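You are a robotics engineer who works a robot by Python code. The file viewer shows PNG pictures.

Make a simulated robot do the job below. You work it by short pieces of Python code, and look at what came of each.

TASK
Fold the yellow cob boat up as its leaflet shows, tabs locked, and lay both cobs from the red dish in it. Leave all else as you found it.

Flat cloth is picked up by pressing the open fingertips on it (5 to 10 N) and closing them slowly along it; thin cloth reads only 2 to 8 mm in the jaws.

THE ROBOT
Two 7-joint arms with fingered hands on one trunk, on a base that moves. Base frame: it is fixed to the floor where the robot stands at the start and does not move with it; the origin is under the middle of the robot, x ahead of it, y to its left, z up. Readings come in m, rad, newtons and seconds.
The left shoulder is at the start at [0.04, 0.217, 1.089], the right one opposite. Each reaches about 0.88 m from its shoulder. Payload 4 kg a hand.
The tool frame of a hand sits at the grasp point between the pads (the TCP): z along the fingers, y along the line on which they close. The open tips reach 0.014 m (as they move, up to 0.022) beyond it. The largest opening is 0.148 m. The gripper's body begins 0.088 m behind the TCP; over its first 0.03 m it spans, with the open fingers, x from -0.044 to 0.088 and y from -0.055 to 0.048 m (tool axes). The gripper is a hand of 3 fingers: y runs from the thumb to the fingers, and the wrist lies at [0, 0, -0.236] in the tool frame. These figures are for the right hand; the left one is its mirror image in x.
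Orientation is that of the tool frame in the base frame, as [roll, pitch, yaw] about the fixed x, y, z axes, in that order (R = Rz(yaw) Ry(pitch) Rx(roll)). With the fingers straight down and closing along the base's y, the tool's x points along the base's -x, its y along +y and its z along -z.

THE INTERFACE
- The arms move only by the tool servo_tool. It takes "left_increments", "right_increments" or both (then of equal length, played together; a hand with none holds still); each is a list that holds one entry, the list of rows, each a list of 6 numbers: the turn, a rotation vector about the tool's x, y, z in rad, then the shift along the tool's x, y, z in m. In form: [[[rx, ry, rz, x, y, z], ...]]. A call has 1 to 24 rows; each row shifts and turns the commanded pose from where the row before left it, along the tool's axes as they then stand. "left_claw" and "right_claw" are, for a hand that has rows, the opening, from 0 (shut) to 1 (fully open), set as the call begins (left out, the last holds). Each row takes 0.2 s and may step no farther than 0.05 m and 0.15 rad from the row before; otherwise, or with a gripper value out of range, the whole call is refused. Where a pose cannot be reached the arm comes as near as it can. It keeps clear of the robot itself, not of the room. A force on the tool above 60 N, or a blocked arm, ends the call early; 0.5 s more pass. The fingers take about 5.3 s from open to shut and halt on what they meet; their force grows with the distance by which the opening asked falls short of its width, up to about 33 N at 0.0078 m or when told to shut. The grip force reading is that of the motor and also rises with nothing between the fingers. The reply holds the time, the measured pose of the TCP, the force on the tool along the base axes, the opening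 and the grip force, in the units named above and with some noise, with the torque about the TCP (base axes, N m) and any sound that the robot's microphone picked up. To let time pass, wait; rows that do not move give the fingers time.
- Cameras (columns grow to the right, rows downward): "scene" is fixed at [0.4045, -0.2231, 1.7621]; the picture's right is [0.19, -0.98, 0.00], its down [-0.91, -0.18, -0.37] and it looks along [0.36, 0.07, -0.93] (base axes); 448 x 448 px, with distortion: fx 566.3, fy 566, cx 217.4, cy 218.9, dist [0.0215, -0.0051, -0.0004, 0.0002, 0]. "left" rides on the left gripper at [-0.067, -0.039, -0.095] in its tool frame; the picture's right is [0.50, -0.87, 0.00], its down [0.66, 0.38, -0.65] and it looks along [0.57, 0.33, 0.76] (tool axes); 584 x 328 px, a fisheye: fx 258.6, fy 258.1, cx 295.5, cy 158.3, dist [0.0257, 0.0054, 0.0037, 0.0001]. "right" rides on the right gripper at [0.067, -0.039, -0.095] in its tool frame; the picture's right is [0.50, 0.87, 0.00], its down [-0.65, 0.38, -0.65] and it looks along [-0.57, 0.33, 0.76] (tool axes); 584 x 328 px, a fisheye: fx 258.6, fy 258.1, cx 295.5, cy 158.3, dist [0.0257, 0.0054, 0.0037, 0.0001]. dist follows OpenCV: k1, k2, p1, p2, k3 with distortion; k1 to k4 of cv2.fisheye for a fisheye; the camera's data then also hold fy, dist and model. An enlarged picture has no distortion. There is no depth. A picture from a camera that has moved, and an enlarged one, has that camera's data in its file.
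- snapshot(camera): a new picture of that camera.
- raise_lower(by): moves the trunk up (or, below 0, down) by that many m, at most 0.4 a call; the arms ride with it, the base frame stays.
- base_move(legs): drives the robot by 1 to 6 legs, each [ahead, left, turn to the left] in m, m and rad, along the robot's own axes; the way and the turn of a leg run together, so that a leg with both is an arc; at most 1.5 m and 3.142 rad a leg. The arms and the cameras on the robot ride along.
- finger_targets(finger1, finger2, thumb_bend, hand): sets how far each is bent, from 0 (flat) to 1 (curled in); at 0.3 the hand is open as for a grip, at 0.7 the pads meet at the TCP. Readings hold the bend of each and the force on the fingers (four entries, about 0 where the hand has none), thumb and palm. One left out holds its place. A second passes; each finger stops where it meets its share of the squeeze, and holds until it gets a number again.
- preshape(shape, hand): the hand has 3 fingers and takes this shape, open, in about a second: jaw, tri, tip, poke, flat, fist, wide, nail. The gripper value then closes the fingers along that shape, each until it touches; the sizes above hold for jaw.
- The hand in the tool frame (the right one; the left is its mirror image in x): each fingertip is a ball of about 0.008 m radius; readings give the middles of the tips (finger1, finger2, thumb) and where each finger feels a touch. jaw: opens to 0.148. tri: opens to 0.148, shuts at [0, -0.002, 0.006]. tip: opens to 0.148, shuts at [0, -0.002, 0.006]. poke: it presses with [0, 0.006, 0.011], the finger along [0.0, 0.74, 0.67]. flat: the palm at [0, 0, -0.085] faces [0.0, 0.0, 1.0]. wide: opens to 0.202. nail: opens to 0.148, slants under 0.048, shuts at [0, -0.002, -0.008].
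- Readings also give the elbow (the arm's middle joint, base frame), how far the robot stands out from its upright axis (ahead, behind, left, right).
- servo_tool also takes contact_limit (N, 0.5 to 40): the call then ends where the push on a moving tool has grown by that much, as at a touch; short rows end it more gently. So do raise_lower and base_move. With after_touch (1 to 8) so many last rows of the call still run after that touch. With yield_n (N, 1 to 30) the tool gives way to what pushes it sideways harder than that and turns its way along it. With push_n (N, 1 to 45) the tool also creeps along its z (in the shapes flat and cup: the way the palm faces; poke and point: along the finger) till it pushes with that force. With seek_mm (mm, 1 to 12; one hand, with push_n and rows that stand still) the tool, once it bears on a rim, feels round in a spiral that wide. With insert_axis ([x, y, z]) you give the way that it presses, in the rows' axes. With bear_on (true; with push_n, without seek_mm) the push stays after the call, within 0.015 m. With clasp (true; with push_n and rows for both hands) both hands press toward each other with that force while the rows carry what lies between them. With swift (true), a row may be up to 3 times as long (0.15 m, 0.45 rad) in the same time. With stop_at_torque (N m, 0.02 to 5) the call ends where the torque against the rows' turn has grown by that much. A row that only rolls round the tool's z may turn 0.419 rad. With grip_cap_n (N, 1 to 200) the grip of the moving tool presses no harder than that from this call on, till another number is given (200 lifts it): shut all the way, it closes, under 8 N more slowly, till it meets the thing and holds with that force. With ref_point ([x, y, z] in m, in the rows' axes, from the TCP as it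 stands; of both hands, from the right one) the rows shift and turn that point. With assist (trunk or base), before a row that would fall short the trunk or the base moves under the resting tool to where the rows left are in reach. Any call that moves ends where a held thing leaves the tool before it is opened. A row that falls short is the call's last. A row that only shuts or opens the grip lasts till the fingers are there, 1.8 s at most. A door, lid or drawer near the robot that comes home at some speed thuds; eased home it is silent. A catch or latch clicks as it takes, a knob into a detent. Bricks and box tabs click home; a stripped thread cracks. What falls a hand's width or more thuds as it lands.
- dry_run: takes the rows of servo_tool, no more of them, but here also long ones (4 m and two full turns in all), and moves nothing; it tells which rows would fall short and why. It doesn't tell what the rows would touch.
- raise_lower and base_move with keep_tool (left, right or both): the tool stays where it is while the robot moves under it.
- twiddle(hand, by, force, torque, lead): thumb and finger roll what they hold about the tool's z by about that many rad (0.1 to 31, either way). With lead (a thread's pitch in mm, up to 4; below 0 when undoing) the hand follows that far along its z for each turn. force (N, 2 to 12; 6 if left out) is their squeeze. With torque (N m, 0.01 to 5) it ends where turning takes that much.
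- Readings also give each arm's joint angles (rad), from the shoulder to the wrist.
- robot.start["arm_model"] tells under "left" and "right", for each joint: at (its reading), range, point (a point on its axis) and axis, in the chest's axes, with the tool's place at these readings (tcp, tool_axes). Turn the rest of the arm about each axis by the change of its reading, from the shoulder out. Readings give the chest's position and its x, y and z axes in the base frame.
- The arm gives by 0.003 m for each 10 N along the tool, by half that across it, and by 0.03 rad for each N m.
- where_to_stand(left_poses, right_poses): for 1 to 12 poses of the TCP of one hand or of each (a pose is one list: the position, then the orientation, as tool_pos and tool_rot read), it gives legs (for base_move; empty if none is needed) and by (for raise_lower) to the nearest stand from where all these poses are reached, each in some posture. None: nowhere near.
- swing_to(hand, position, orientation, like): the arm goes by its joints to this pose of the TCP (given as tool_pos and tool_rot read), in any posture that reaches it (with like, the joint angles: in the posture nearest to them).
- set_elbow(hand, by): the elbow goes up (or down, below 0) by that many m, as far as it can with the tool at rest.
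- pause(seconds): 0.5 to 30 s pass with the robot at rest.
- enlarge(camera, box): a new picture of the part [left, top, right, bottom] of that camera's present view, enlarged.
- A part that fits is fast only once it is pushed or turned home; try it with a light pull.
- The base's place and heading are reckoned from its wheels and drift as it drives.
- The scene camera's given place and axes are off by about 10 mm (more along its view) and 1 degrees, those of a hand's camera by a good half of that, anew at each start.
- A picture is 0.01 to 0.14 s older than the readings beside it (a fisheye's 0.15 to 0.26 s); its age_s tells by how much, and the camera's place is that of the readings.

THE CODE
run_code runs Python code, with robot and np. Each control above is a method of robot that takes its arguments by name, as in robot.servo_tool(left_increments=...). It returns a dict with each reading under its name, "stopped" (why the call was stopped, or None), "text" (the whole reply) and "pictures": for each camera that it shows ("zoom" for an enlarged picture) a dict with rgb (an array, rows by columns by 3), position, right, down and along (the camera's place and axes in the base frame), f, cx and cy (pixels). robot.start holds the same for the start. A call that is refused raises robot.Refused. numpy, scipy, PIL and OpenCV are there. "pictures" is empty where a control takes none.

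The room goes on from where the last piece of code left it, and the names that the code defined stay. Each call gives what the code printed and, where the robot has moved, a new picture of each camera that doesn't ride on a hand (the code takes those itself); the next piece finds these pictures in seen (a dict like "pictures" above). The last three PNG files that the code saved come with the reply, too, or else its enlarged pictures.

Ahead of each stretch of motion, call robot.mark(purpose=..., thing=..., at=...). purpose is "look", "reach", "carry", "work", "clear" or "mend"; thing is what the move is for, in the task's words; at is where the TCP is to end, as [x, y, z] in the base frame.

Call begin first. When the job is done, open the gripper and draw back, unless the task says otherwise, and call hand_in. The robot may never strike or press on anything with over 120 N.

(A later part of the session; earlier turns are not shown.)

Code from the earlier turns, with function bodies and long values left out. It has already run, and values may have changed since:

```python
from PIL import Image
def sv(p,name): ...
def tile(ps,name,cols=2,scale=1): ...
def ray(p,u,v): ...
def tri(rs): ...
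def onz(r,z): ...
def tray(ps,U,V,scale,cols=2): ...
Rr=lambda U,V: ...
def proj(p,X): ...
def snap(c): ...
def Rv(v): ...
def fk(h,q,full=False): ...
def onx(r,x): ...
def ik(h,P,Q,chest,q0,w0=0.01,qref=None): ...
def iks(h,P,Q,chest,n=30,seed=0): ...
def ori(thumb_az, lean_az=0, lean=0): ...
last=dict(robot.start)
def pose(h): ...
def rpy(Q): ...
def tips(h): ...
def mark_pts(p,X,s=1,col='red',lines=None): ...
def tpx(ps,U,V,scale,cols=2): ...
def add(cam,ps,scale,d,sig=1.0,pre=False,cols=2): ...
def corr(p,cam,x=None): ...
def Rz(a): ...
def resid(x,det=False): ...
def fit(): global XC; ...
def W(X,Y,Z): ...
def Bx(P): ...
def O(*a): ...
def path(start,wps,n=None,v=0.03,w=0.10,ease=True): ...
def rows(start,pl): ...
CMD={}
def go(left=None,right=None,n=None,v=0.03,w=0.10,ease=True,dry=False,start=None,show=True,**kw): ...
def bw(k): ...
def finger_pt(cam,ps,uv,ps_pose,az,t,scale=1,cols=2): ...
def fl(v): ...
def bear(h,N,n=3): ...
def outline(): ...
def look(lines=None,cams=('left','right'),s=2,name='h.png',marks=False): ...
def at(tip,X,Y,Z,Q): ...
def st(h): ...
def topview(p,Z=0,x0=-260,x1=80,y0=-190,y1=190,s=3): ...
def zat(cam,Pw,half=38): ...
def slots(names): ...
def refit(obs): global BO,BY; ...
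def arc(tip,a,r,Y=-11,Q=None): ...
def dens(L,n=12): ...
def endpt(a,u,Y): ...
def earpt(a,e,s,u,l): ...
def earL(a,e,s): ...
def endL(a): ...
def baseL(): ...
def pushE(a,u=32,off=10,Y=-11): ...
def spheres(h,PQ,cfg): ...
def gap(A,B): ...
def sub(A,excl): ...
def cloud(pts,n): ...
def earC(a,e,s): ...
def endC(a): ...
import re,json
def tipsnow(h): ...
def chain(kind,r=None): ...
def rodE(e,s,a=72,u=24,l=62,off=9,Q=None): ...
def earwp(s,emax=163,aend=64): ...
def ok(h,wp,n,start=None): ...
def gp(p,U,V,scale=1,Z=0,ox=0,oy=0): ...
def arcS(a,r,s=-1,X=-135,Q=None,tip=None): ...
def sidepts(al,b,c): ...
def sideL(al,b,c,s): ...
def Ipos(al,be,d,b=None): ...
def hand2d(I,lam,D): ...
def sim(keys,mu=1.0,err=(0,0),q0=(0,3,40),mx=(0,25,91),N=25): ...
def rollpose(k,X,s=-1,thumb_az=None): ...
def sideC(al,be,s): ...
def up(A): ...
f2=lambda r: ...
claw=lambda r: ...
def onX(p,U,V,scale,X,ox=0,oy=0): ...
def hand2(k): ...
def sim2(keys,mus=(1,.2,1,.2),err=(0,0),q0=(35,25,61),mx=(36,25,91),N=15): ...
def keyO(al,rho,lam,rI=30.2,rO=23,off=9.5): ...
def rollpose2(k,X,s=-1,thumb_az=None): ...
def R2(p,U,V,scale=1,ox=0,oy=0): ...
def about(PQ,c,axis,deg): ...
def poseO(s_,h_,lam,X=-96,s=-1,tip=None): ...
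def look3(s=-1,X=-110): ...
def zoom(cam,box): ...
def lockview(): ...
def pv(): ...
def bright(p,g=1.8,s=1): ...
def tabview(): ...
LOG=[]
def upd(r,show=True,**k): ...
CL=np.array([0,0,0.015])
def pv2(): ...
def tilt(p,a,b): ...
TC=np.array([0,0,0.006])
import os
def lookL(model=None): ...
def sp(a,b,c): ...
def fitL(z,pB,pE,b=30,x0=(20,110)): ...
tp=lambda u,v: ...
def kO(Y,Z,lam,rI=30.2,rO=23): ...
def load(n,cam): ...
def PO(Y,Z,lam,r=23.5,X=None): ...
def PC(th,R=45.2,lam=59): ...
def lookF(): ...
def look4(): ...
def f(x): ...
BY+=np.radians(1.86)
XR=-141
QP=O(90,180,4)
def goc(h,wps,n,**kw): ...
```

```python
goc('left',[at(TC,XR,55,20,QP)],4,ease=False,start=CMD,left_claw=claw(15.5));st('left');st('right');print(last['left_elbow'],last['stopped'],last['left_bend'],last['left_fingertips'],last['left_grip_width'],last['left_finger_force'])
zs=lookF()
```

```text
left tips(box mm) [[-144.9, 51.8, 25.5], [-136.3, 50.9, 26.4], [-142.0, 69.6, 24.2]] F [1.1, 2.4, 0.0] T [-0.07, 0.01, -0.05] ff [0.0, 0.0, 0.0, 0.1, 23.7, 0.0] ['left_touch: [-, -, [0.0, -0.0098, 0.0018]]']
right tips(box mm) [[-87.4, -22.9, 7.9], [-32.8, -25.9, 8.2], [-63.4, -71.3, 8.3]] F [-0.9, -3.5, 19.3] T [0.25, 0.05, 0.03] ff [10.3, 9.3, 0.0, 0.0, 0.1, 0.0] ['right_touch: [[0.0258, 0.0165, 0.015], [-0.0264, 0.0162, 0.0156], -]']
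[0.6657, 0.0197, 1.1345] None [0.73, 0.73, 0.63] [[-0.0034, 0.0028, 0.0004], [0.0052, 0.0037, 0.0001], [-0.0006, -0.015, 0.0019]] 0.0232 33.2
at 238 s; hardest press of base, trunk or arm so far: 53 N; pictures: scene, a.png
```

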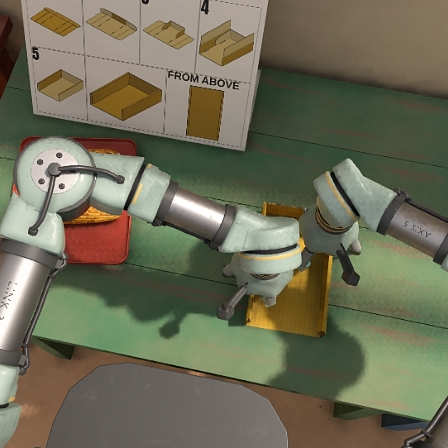

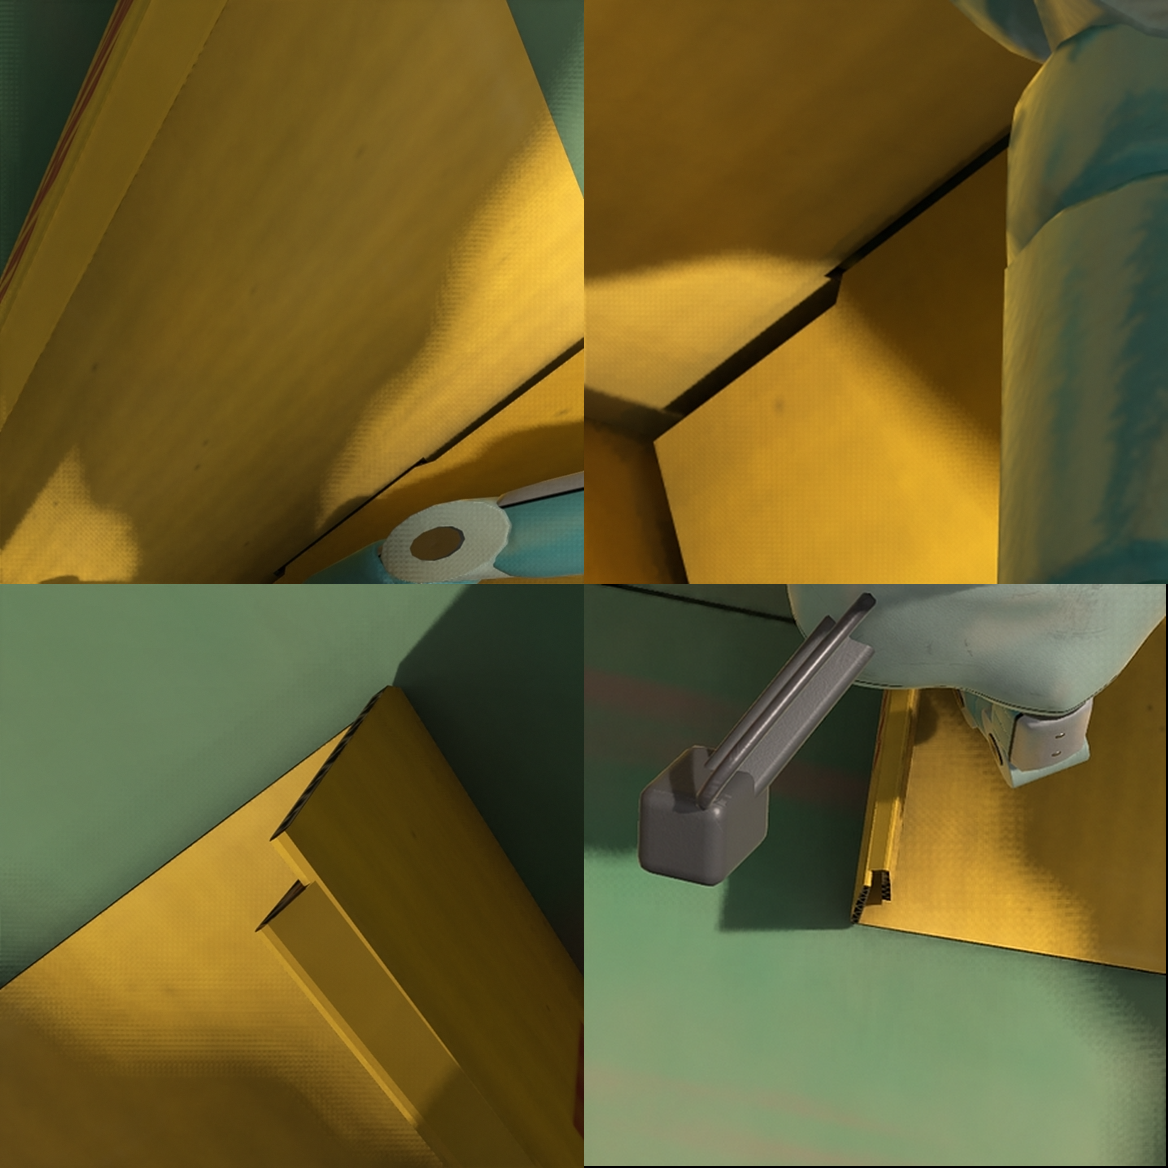

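```python
QT=O(0,0,6);XT,YT=-27,60
WT=[at(TC,-60,-41,60,pose('right')[1]),at(CL,-40,0,62,O(-45,0,4)),at(CL,XT,YT,56,QT)]
print(ok('right',WT,16))
SLh=spheres('left',pose('left'),[('jaw',8),('jaw',8),('jaw',15)])
for i,PQ in enumerate(path(pose('right'),WT,16)):
    print(gap(spheres('right',PQ,[('jaw',max(31-2.8*max(i-3,0),8))]*3),SLh),end=' ')
print(Bx(pose('right')[0]))
zr=zoom('right',[500,40,580,120]);zq=zoom('right',[375,195,425,245])
tile([mark_pts(zr,None,1),mark_pts(zq,None,1)],'a.png')
```

```text
True
(np.float64(25.1), 'f0.0', 'f1.0') (np.float64(22.7), 'f0.0', 'body') (np.float64(24.2), 'f0.0', 'body') (np.float64(25.6), 'f0.0', 'body') (np.float64(27.9), 'f0.0', 'body') (np.float64(30.0), 'f0.0', 'body') (np.float64(32.2), 'f0.0', 'body') (np.float64(35.0), 'f0.0', 'body') (np.float64(38.3), 'f0.0', 'body') (np.float64(40.2), 'f0.0', 'f1.0') (np.float64(42.0), 'f0.0', 'f1.0') (np.float64(44.2), 'f0.0', 'f1.0') (np.float64(46.2), 'f0.0', 'f1.0') (np.float64(47.1), 'body', 'wrist') (np.float64(48.5), 'body', 'wrist') (np.float64(49.5), 'body', 'wrist') [-61.392  -40.3048  14.1   ]
at 238 s; hardest press of base, trunk or arm so far: 53 N; pictures: scene, a.png
```

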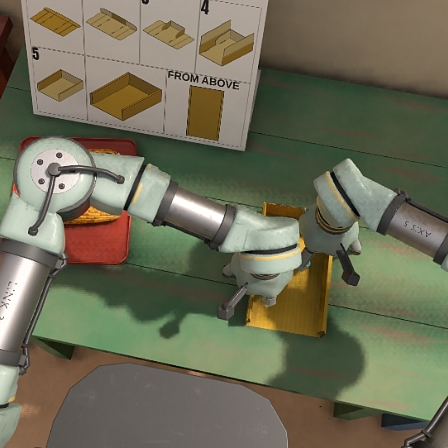

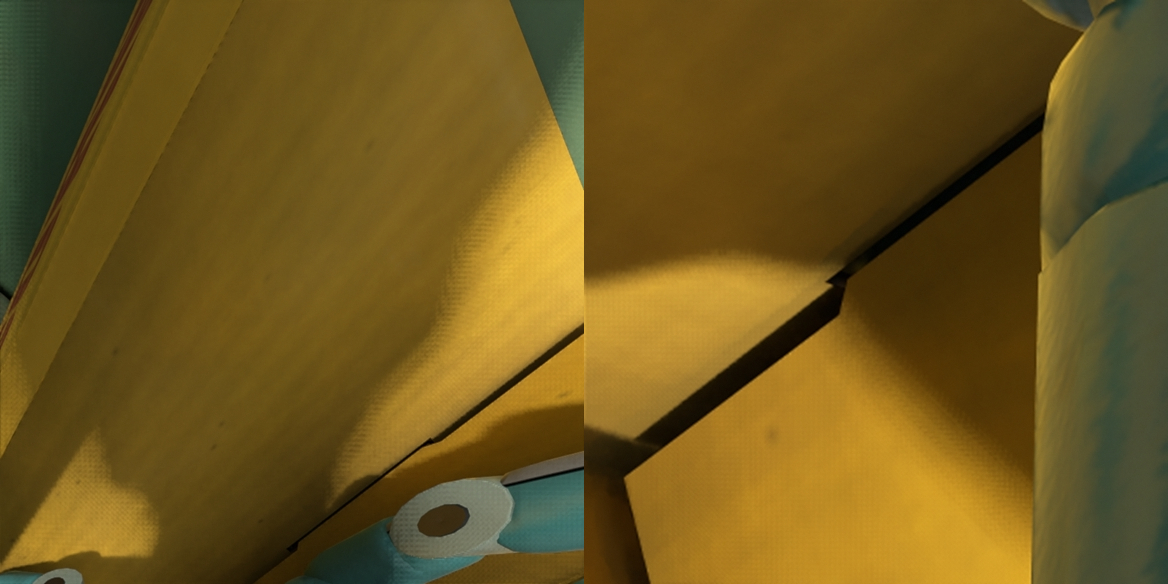

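```python
upd(robot.servo_tool(left_increments=[[[0]*6]*2],left_claw=0,grip_cap_n=7),False);st('left');print(last['left_bend'],last['left_fingertips'],last['left_grip_width'],last['left_finger_force'])
zr=zoom('right',[530,85,580,135]);zq=zoom('right',[375,195,425,245]);z4=zat('left',W(-208,60,20),50);z5=zat('scene',W(-205,60,20),38)
tile([mark_pts(zr,None,1),mark_pts(zq,None,1),mark_pts(z4,None,1),mark_pts(z5,None,1.3,lines=[baseL()])],'a.png')
```

```text
left tips(box mm) [[-146.5, 51.8, 23.9], [-135.8, 52.9, 24.9], [-141.5, 72.3, 22.6]] F [0.3, 0.3, 3.3] T [0.03, 0.0, 0.02] ff [0.0, 0.0, 0.0, 0.1, 4.4, 0.0] ['left_touch: [-, -, [-0.0007, -0.0113, 0.0038]]']
[0.72, 0.71, 0.63] [[-0.0047, 0.0037, 0.0027], [0.006, 0.0026, 0.0024], [0.0003, -0.0168, 0.0044]] 0.0194 7.3
at 239 s; hardest press of base, trunk or arm so far: 53 N; pictures: scene, a.png
```

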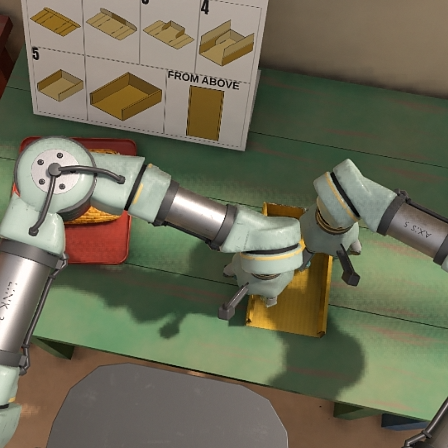

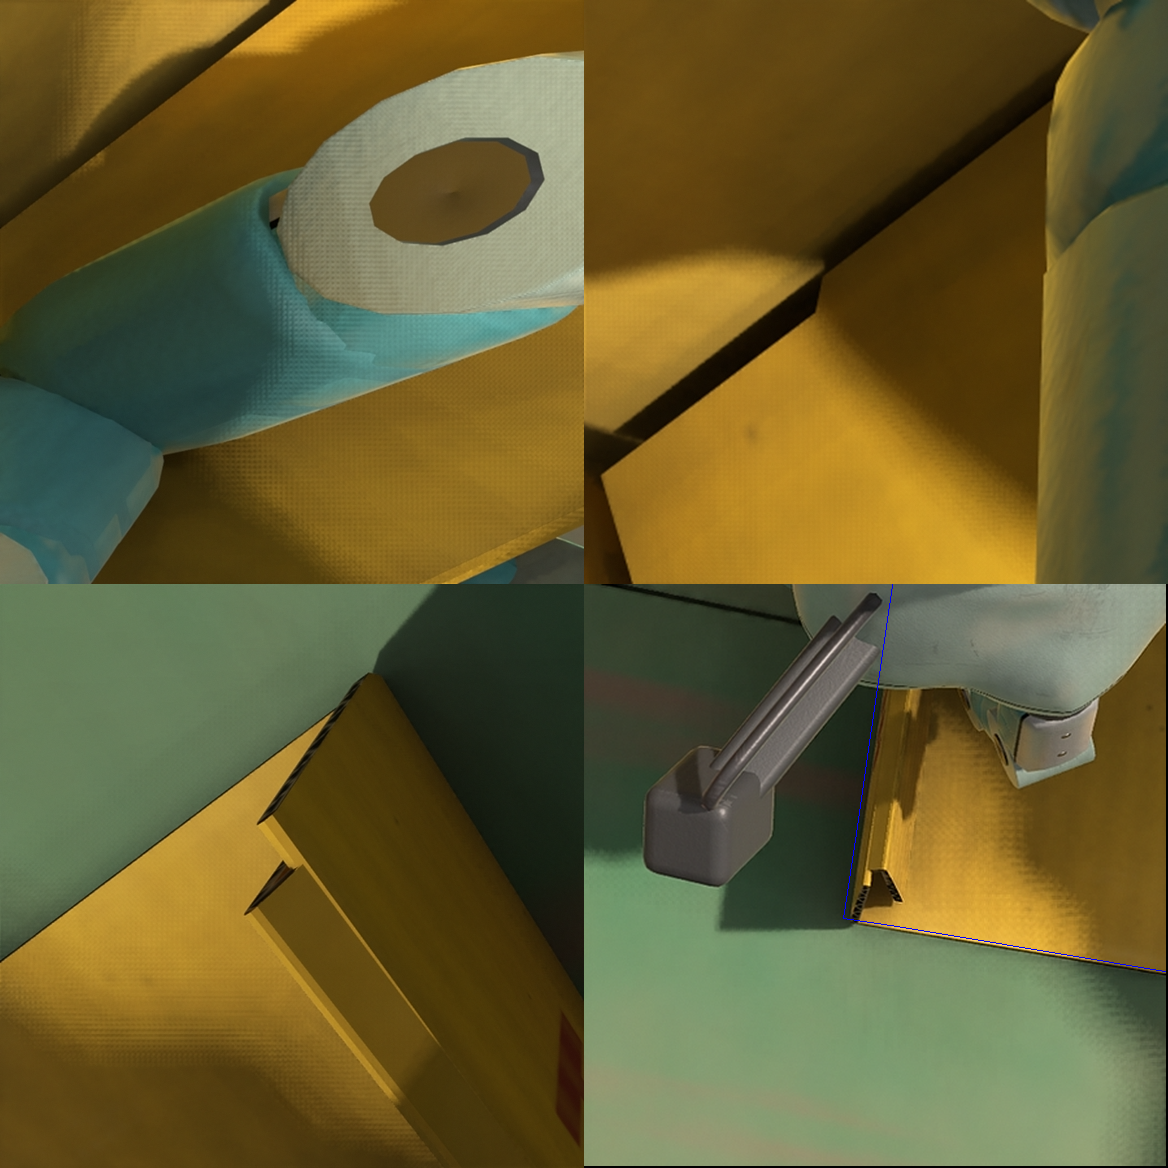

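```python
upd(robot.servo_tool(left_increments=[[[0]*6]*2],left_claw=0,grip_cap_n=18),False);st('left');print(last['left_bend'],last['left_fingertips'],last['left_grip_width'],last['left_finger_force'])
zr=zoom('right',[520,75,570,125]);zq=zoom('right',[375,195,425,245]);z4=zat('left',W(-208,60,20),50);z5=zat('scene',W(-205,60,20),38)
tile([mark_pts(zr,None,1),mark_pts(zq,None,1),mark_pts(z4,None,1),mark_pts(z5,None,1.3,lines=[baseL()])],'a.png')
```

```text
left tips(box mm) [[-146.9, 54.2, 23.5], [-135.8, 53.8, 25.1], [-142.1, 71.0, 24.3]] F [-0.2, 2.8, 1.8] T [0.01, 0.0, -0.01] ff [0.0, 0.0, 0.1, 0.0, 13.9, 0.1] ['left_touch: [-, -, [-0.0007, -0.0101, 0.0027]]']
[0.72, 0.72, 0.64] [[-0.0051, 0.0015, 0.0028], [0.0061, 0.0019, 0.002], [-0.0002, -0.0153, 0.0024]] 0.0177 17.9
at 240 s; hardest press of base, trunk or arm so far: 53 N; pictures: scene, a.png
```

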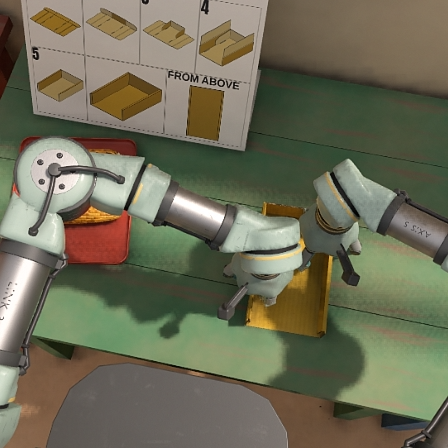

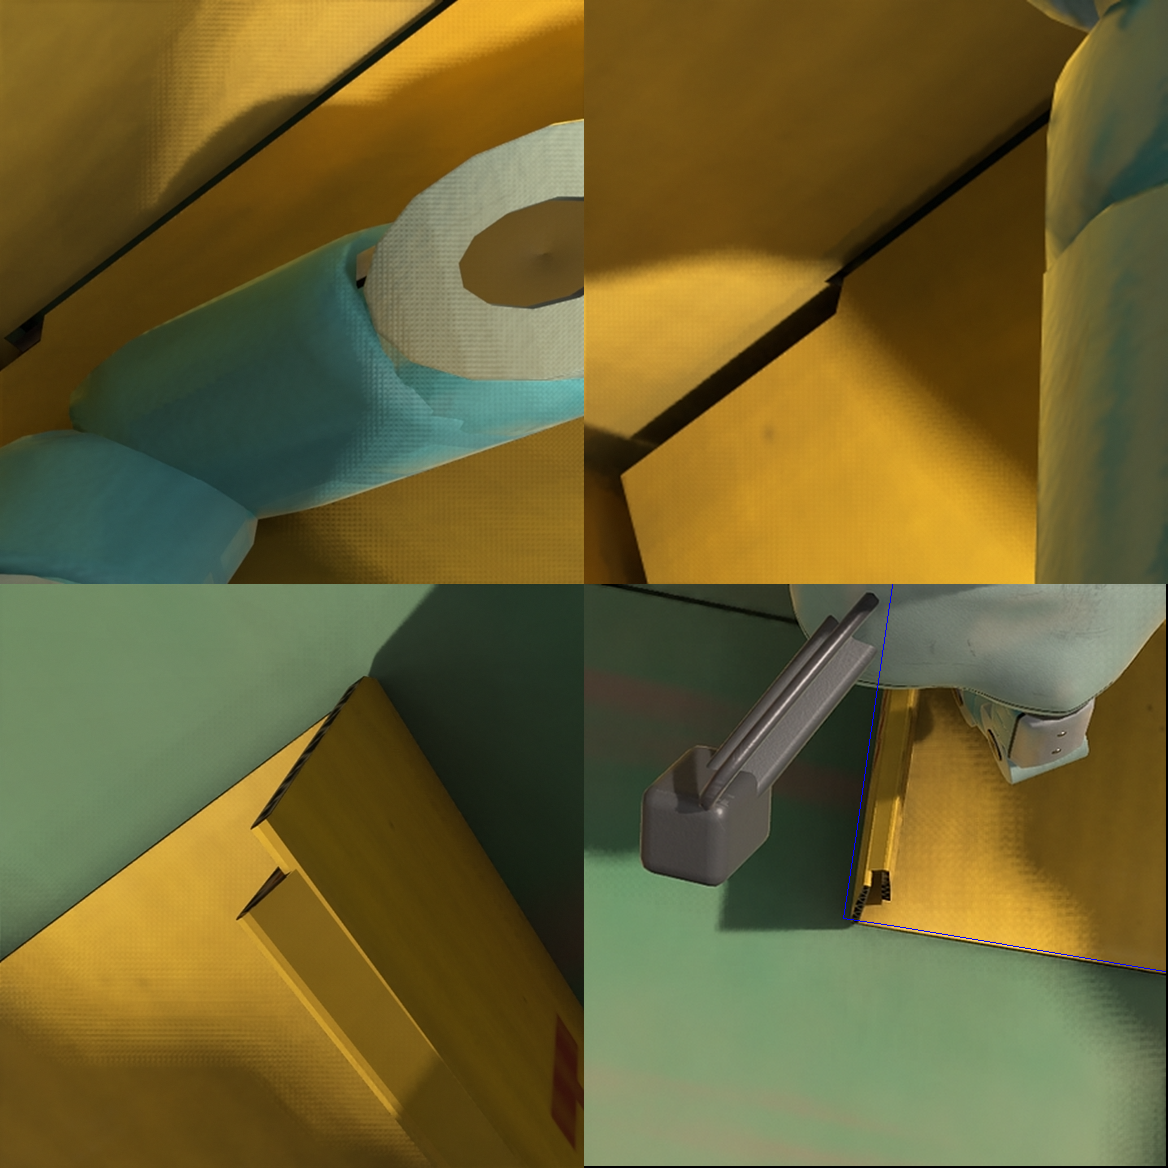

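```python
robot.mark(purpose='reach',thing='top of the left fold of the yellow cob boat',at=fl(at(CL,XT,YT-1,53,QT)[0]))
P,Q=pose('right')
go(right=[(P+[0,-0.002,0.058],Q)],n=5,show=False);st('right')
go(right=[at(CL,-42,0,64,O(-45,0,4)),at(CL,XT,YT-1,54,QT)],n=12,right_claw=0,grip_cap_n=15,show=False);st('right');st('left');print(last['stopped'],last['right_fingertips'])
zr=zat('right',W(XT,59,45),40);zq=zat('left',W(XT,59,45),35);z4=snap('right');z5=zat('scene',W(-205,0,0),50)
tile([mark_pts(zr,None,1),mark_pts(zq,None,1),mark_pts(z4,None,1),mark_pts(z5,None,1.3,lines=[baseL()])],'a.png')
```

```text
right tips(box mm) [[-87.7, -23.9, 56.1], [-33.2, -26.9, 56.1], [-63.7, -72.3, 56.8]] F [-0.6, -0.5, 0.9] T [-0.03, 0.0, 0.01] ff [0.0, 0.0, 0.0, 0.0, 0.0, 0.0] []
right tips(box mm) [[-30.3, 50.7, 63.6], [-30.2, 64.7, 62.7], [-18.9, 57.9, 62.6]] F [0.1, 0.5, -0.1] T [0.0, -0.02, -0.02] ff [0.1, 0.1, 0.1, 0.0, 0.0, 0.1] []
left tips(box mm) [[-145.7, 52.8, 24.5], [-135.6, 52.1, 24.9], [-141.6, 70.9, 24.2]] F [-0.9, 1.9, 3.7] T [0.08, -0.02, 0.02] ff [0.1, 0.1, 0.1, 0.0, 13.9, 0.0] ['left_touch: [-, -, [0.0005, -0.01, 0.0024]]']
None [[0.0074, 0.0044, 0.0063], [-0.0066, 0.0042, 0.0072], [0.0002, -0.0071, 0.0061]]
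at 244 s; hardest press of base, trunk or arm so far: 53 N; pictures: scene, a.png
```

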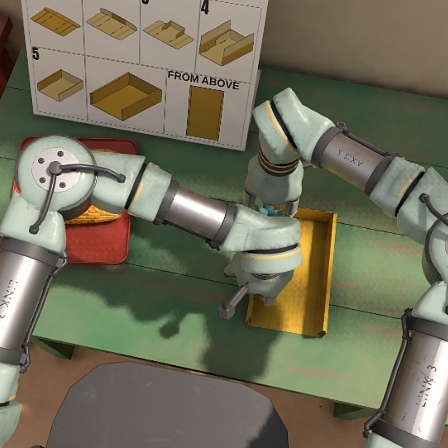

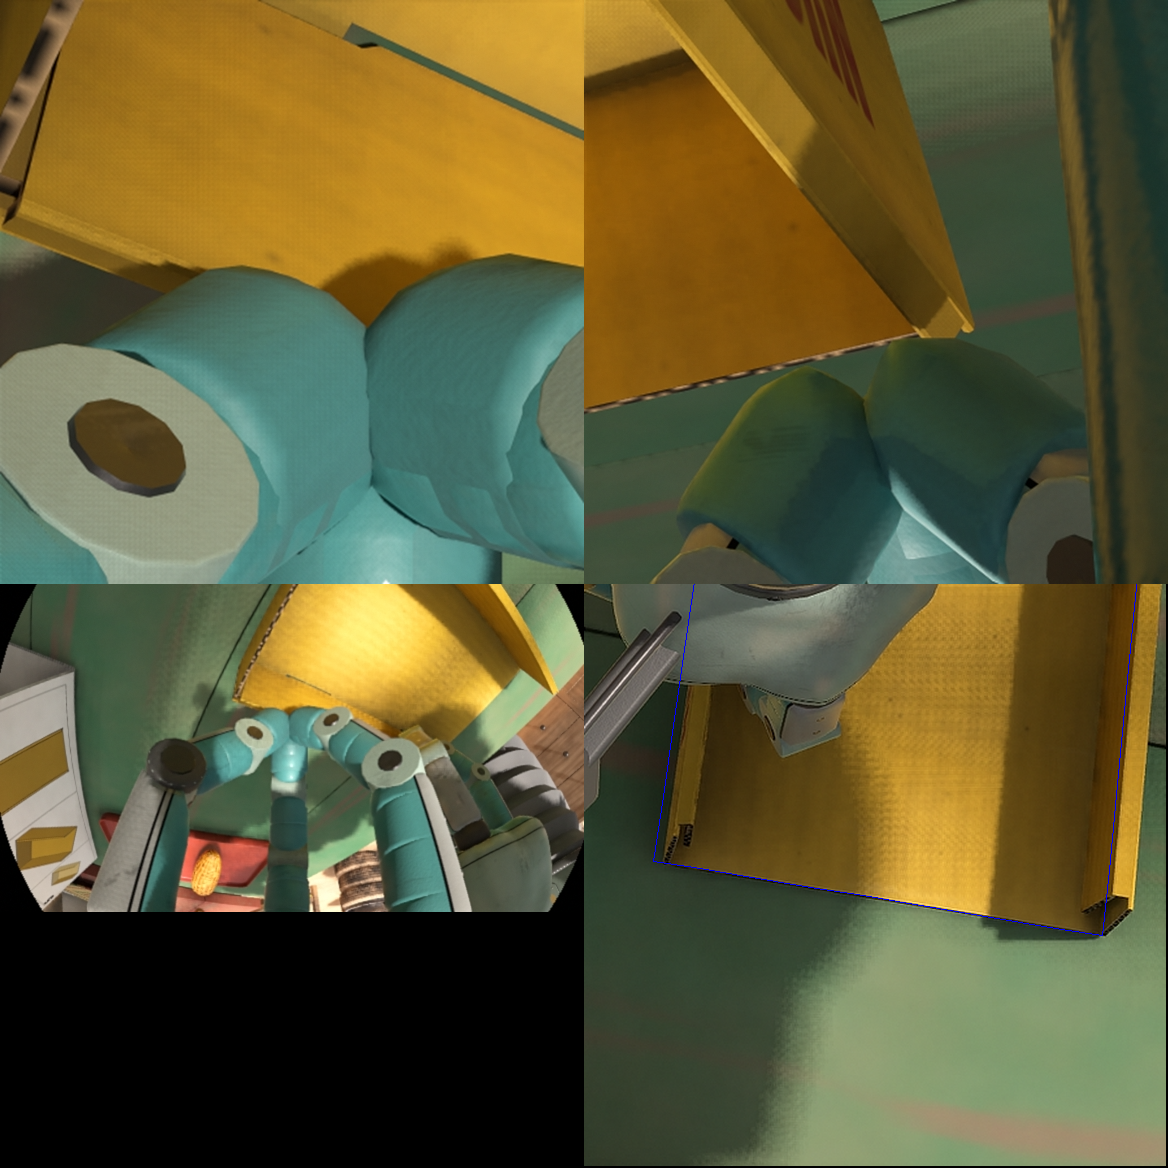

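```python
print('slot corner',gp(zr,345,38,1,-3))
for Z in (42,43.5,45): print('ridge inner edge, right cam',gp(zr,15,203,1,Z),gp(zr,190,272,1,Z),' top',gp(zr,3,228,1,Z+1),gp(zr,160,291,1,Z+1))
print('left cam ridge end inner',onX(zq,915-584,330,1,-4),'top',onX(zq,927-584,337,1,-4),'outer',onX(zq,972-584,328,1,0))
print('left cam junction',onX(zq,865-584,400,1,-32),onX(zq,890-584,485,1,-26))
P,Q=pose('right');print(Bx(P+Q@[0.0004,0.006,0.005]),Bx(P+Q@CL))
print('near corner',gp(z5,665-584,863-584,1.3,0),gp(z5,1104-584,934-584,1.3,0))
```

```text
slot corner [-35.2007  60.2372]
ridge inner edge, right cam [-5.7098 62.2013] [-19.5414  62.1615]  top [-5.5502 63.9252] [-17.9713  64.0737]
ridge inner edge, right cam [-5.4209 61.2197] [-19.0678  61.1804]  top [-5.2609 62.9115] [-17.5146  63.058 ]
ridge inner edge, right cam [-5.1321 60.2381] [-18.5943  60.1994]  top [-4.9716 61.8979] [-17.058   62.0424]
left cam ridge end inner [-4.     59.786  44.6594] top [-4.     60.9166 45.7408] outer [ 0.     65.7836 44.4907]
left cam junction [-32.      57.2314  60.2787] [-26.      56.2509  66.735 ]
[-31.762   57.6801  65.0753] [-26.8714  58.0384  54.4869]
near corner [-210.964   62.179] [-210.3782  -65.7724]
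at 244 s; hardest press of base, trunk or arm so far: 53 N; pictures: none, as the robot has not moved
```

```python
YT=62.2
robot.mark(purpose='work',thing='press the left tabs of the yellow cob boat home',at=fl(at(CL,XT,YT,43,QT)[0]))
go(right=[at(CL,XT,YT,49,QT),at(CL,XT,YT,39,QT)],n=5,start=CMD,contact_limit=14,show=False);st('right');st('left');print(last['stopped'],last['right_fingertips'])
def lookP():
    zr=zat('right',W(XT-5,59,35),40);zq=zat('left',W(XT,61,45),35)
    tile([mark_pts(zr,None,1.1),mark_pts(zq,None,1.1)],'a.png');return zr,zq
zr,zq=lookP()
```

```text
right tips(box mm) [[-30.5, 55.3, 51.3], [-30.4, 66.6, 51.3], [-20.8, 61.7, 53.0]] F [3.2, -1.8, 9.4] T [-0.04, -0.05, 0.01] ff [0.0, 0.0, 0.1, 0.0, 26.4, 0.0] ['right_touch: [-, -, [0.0003, -0.0021, 0.0069]]']
left tips(box mm) [[-146.5, 53.7, 25.0], [-134.7, 54.0, 25.0], [-141.1, 69.9, 23.5]] F [0.9, 2.6, 2.8] T [0.05, 0.01, 0.01] ff [0.0, 0.0, 0.0, 0.0, 13.8, 0.0] ['left_touch: [-, -, [0.0001, -0.0092, 0.0031]]']
None [[0.0063, 0.0044, 0.0066], [-0.005, 0.0043, 0.0065], [-0.0001, -0.0051, 0.0039]]
at 246 s; hardest press of base, trunk or arm so far: 53 N; pictures: scene, a.png
```

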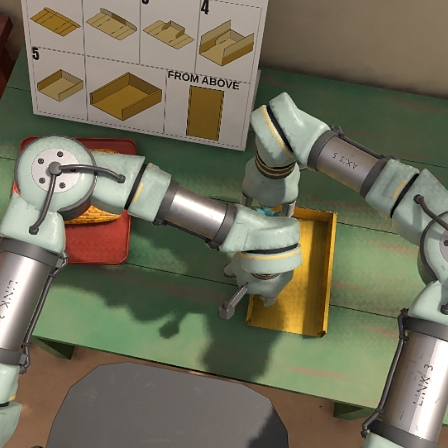

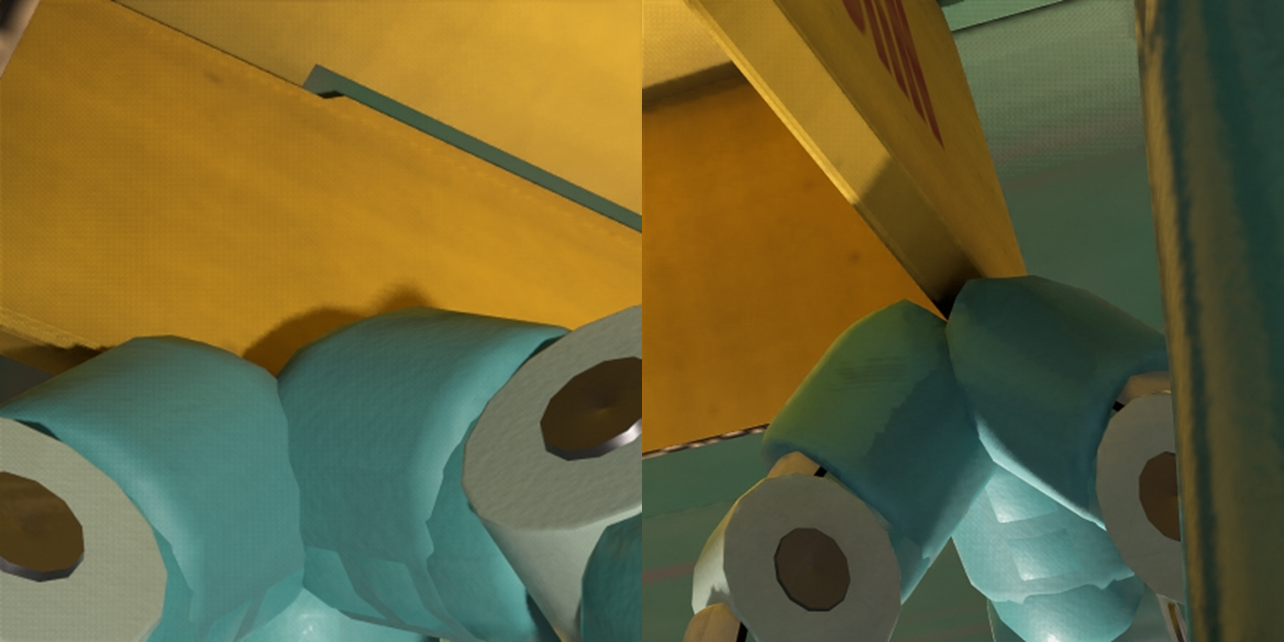

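```python
go(right=[at(CL,XT,YT,25,QT)],n=7,start=CMD,contact_limit=24,show=False);st('right');st('left');print(last['stopped'],last['right_fingertips'])
zr,zq=lookP()
```

```text
right tips(box mm) [[-27.7, 55.2, 52.2], [-29.2, 67.0, 52.6], [-19.2, 61.9, 53.3]] F [-2.3, -1.5, 6.6] T [-0.02, 0.01, -0.01] ff [0.0, 0.1, 0.0, 0.1, 0.0, 0.0] []
left tips(box mm) [[-147.4, 51.0, 23.5], [-134.8, 52.7, 24.5], [-141.3, 68.6, 23.0]] F [-0.2, -0.1, 0.5] T [0.03, 0.02, -0.02] ff [0.0, 0.0, 0.0, 0.1, 13.0, 0.1] ['left_touch: [-, -, [0.0002, -0.0088, 0.0035]]']
stopped in row 7 (right hand): the force on the tool changed by as much as was asked; the commanded pose now lies on the row's line, as far along as the tool got [[0.0065, 0.0056, 0.0072], [-0.0053, 0.0072, 0.007], [-0.0002, -0.0027, 0.0054]]
at 248 s; hardest press of base, trunk or arm so far: 53 N; pictures: scene, a.png
```

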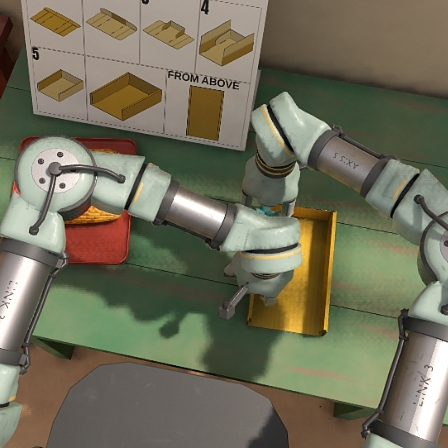

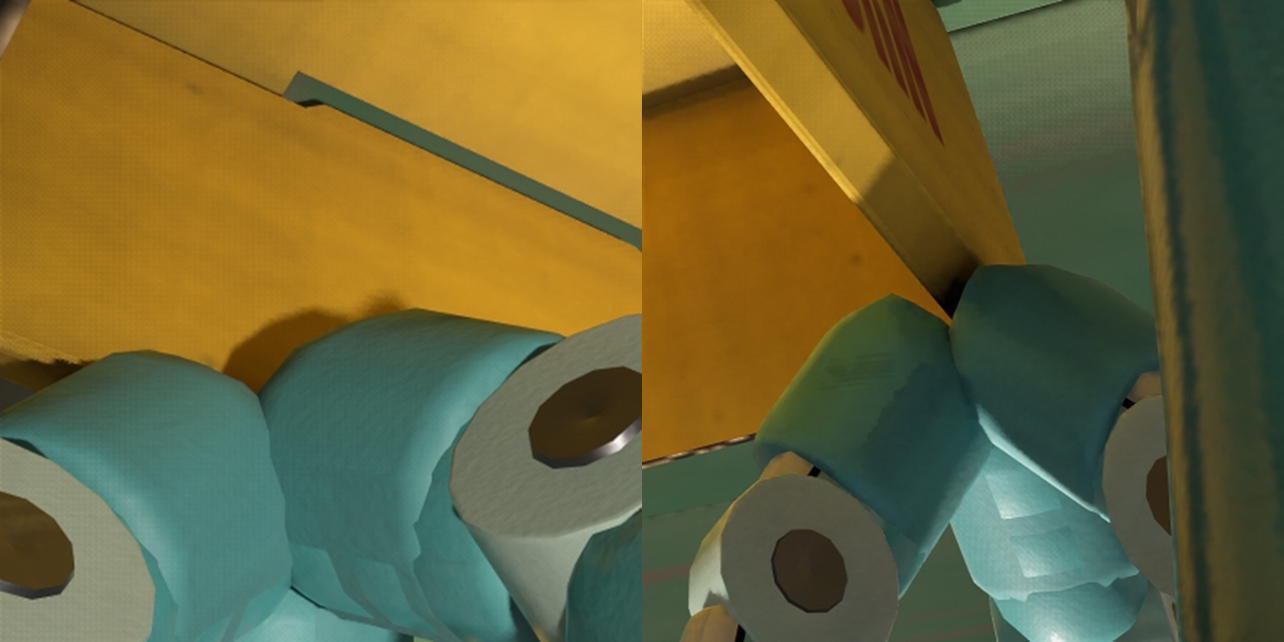

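```python
for t in LOG[:14]+LOG[-4:]:
    d=dict(l.split(': ',1) for l in t.split('\n') if ': ' in l)
    print(d['clock'],'L',d['left_tool_pos'],d['left_ft_force'],d['left_grip_width'],d['left_finger_force'],'R',d['right_tool_pos'],d['right_ft_force'],d['right_grip_width'],d['right_finger_force'],[l for l in t.split('\n') if 'heard' in l or l.startswith('stopped')])
fs=sorted(os.listdir('pics'))
sel=[f for f in fs if f.endswith('zoom.png') and 440<=int(f[:3])<=478];print(sel)
tile([np.array(Image.open('pics/'+f).convert('RGB').resize((330,330))) for f in sel[-15:]],'a.png',cols=5)
```

```text
146.1 L [0.8097, -0.3472, 0.8183] [-2.2, 3.2, 14.5] 0.0267 0.1 R [0.7091, -0.3574, 0.8249] [1.3, 0.3, 0.6] 0.0115 2.8 []
147.3 L [0.8106, -0.3476, 0.8176] [-0.7, 1.6, 15.9] 0.025 0.0 R [0.7091, -0.3575, 0.8249] [1.5, 0.5, 0.6] 0.0115 2.9 []
149.8 L [0.8106, -0.3475, 0.8178] [-2.2, 1.8, 16.3] 0.025 0.1 R [0.71, -0.3563, 0.8322] [-1.0, 0.6, -0.3] 0.0288 0.0 []
151.5 L [0.8103, -0.3478, 0.8178] [-1.1, 0.6, 16.0] 0.0251 0.1 R [0.7013, -0.3591, 0.8764] [0.2, 0.7, 0.0] 0.034 0.1 []
153.4 L [0.8107, -0.3475, 0.8178] [-0.1, 0.9, 15.9] 0.0254 0.0 R [0.6902, -0.3552, 0.8688] [-0.2, 0.2, -0.3] 0.0 2.7 []
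155.3 L [0.8121, -0.3494, 0.8186] [0.6, 1.6, 16.4] 0.0251 0.0 R [0.6904, -0.3548, 0.8689] [0.3, 0.6, 0.4] 0.0 2.6 []
157.6 L [0.8099, -0.3503, 0.8185] [0.7, 2.5, 16.0] 0.025 0.1 R [0.6867, -0.3574, 0.8627] [-3.0, 0.0, 11.2] 0.0002 3.0 []
159.6 L [0.8099, -0.3501, 0.8182] [1.9, 2.1, 15.7] 0.0251 0.1 R [0.6868, -0.3577, 0.8585] [-7.4, -0.4, 19.5] 0.0036 3.0 []
161.8 L [0.8097, -0.3499, 0.8184] [2.3, 2.9, 16.4] 0.025 0.0 R [0.6852, -0.357, 0.8567] [-9.4, -2.1, 31.0] 0.0 14.6 ['heard: click, click']
162.8 L [0.8104, -0.3504, 0.8183] [0.6, 3.6, 18.0] 0.0255 0.1 R [0.6869, -0.3577, 0.8584] [-6.1, -1.6, 8.4] 0.0 15.4 []
168.2 L [0.7302, -0.1594, 0.8592] [-0.2, -0.1, -0.2] 0.0253 0.1 R [0.6889, -0.3577, 0.8585] [-0.6, 0.2, 5.8] 0.0 15.1 []
169.1 L [0.7302, -0.1591, 0.859] [0.0, -0.4, 0.1] 0.1393 0.0 R [0.6888, -0.3577, 0.8585] [-0.9, 0.0, 7.6] 0.0 15.7 []
170.4 L [0.7295, -0.1599, 0.8543] [-0.2, -0.3, -0.4] 0.0808 0.1 R [0.6912, -0.3583, 0.8681] [0.5, 0.5, -0.9] 0.0 4.0 []
172.7 L [0.7328, -0.1618, 0.8282] [-0.4, 0.0, 0.0] 0.0393 0.0 R [0.7534, -0.3462, 0.8682] [0.7, 0.2, -0.2] 0.0458 0.1 []
241.2 L [0.6736, -0.2518, 0.8307] [0.0, 1.6, 3.5] 0.0169 18.5 R [0.7547, -0.3473, 0.8662] [-0.6, -0.5, 0.9] 0.0457 0.0 []
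244.3 L [0.6736, -0.2516, 0.8306] [-0.9, 1.9, 3.7] 0.0168 18.1 R [0.7898, -0.2475, 0.8734] [0.1, 0.5, -0.1] 0.0 2.8 []
246.0 L [0.6735, -0.2514, 0.8305] [0.9, 2.6, 2.8] 0.0167 18.3 R [0.7895, -0.244, 0.8614] [3.2, -1.8, 9.4] 0.0007 15.1 []
248.2 L [0.6734, -0.2527, 0.83] [-0.2, -0.1, 0.5] 0.0167 17.8 R [0.7936, -0.2439, 0.8629] [-2.3, -1.5, 6.6] 0.0 8.8 ["stopped in row 7 (right hand): the force on the tool changed by as much as was asked; the commanded pose now lies on the row's line, as far along as the tool got"]
['440_zoom.png', '442_zoom.png', '444_zoom.png', '447_zoom.png', '448_zoom.png', '450_zoom.png', '452_zoom.png', '455_zoom.png', '456_zoom.png', '458_zoom.png', '460_zoom.png', '463_zoom.png', '464_zoom.png', '466_zoom.png', '468_zoom.png', '473_zoom.png', '474_zoom.png', '475_zoom.png', '476_zoom.png', '478_zoom.png']
at 248 s; hardest press of base, trunk or arm so far: 53 N; pictures: a.png
```

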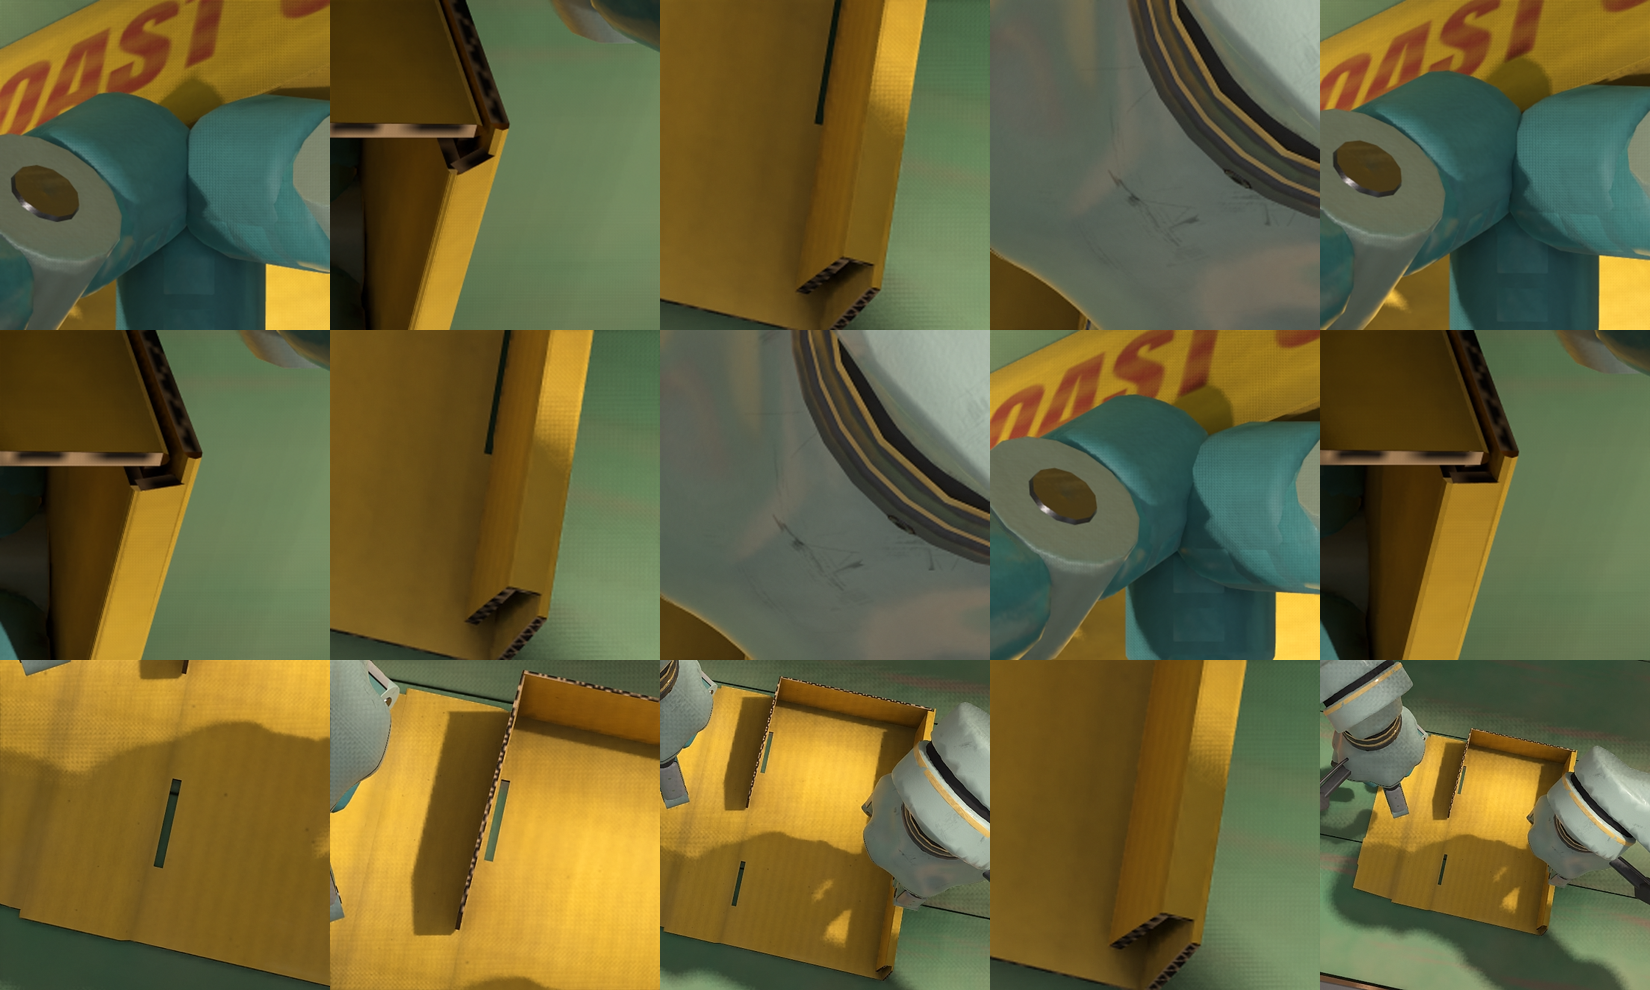

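```python
YT=58.2
P,Q=pose('right');print(Bx(P+Q@CL))
go(right=[at(CL,XT+2,61,48,QT),at(CL,XT+1,YT,48,QT),at(CL,XT+1,YT,42,QT),at(CL,XT+1,YT,32,QT)],n=10,show=False);st('right');st('left');print(last['stopped'],last['right_fingertips'])
def lookP():
    zr=zat('right',W(XT-5,59,35),40);zq=zat('left',W(XT,61,45),35);z4=zat('left',W(-208,60,35),35);z5=zat('right',W(-165,58,5),30)
    tile([mark_pts(zr,None,1),mark_pts(zq,None,1),mark_pts(z4,None,1),mark_pts(z5,None,1)],'a.png');return zr,zq
zr,zq=lookP()
```

```text
[-22.7695  61.6986  43.9615]
right tips(box mm) [[-28.7, 51.8, 52.2], [-29.8, 64.2, 52.1], [-20.7, 59.6, 53.5]] F [-0.2, -0.7, 27.6] T [0.0, 0.14, -0.07] ff [0.0, 37.1, 0.0, 0.1, 0.1, 0.1] ['right_touch: [-, [-0.001, 0.0052, 0.0106], -]']
left tips(box mm) [[-146.5, 52.2, 22.7], [-135.4, 52.0, 23.0], [-141.2, 69.0, 22.9]] F [1.3, -0.1, 0.2] T [0.02, -0.02, -0.03] ff [0.1, 0.0, 0.0, 0.1, 12.6, 0.0] ['left_touch: [-, -, [-0.0001, -0.0091, 0.0033]]']
None [[0.0081, 0.0053, 0.0064], [-0.0043, 0.0064, 0.0067], [0.0003, -0.0025, 0.0044]]
at 251 s; hardest press of base, trunk or arm so far: 53 N; pictures: scene, a.png
```

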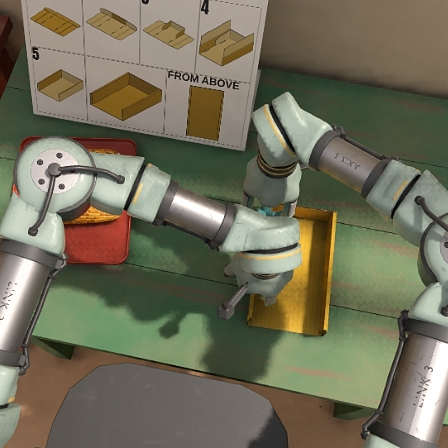

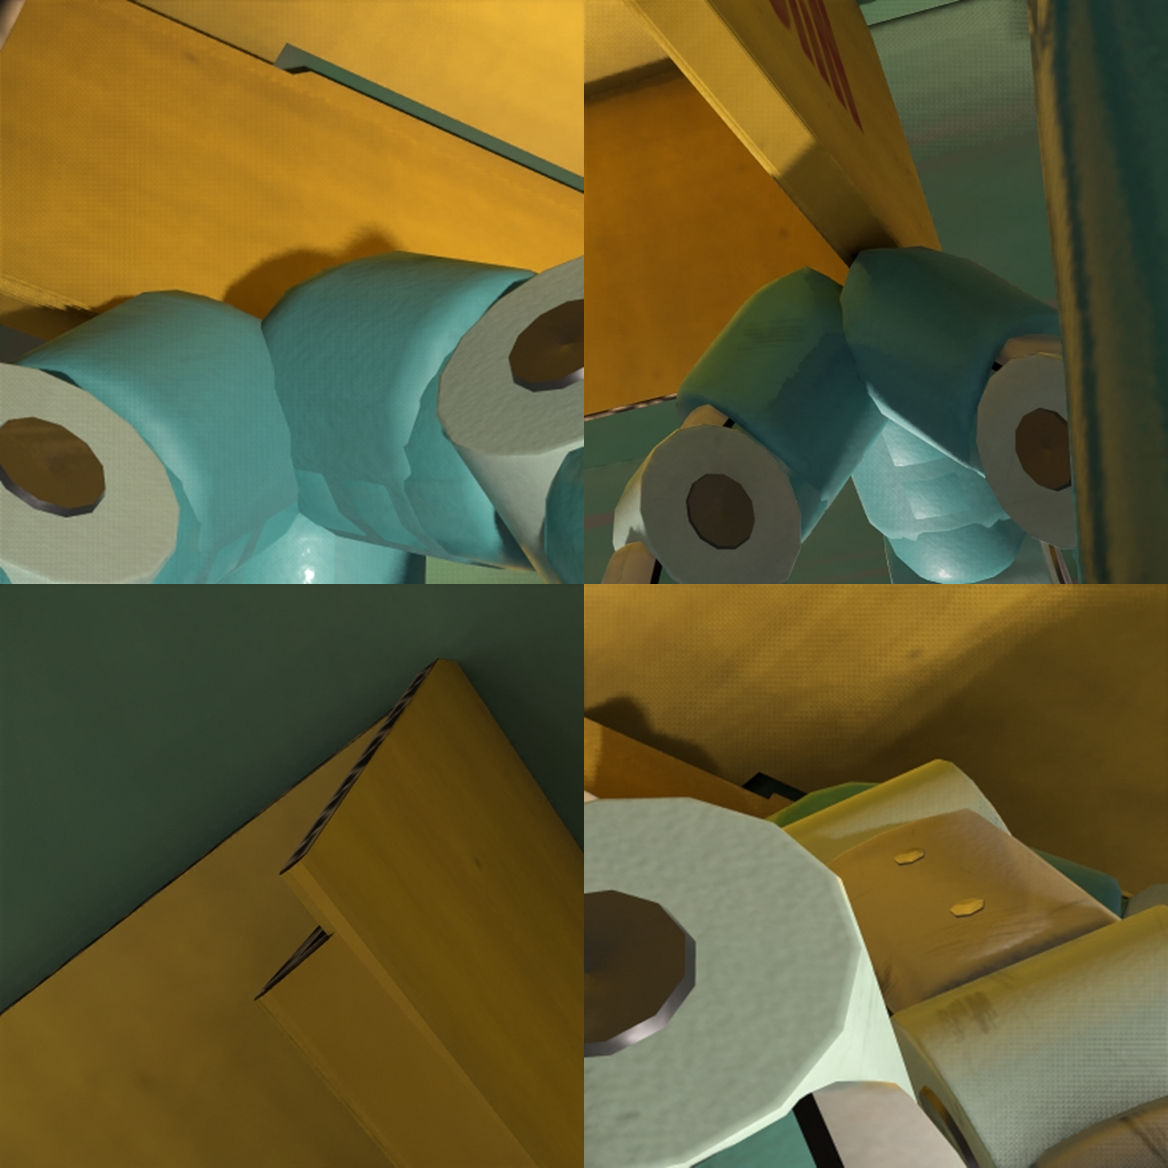

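```python
z=zat('right',W(-36,59,-3),14)
tile([mark_pts(z,None,1.5)],'a.png',cols=1)
print(Bx(z['position']))
```

```text
[ 19.0031  -8.5958 141.4955]
at 252 s; hardest press of base, trunk or arm so far: 53 N; pictures: a.png
```

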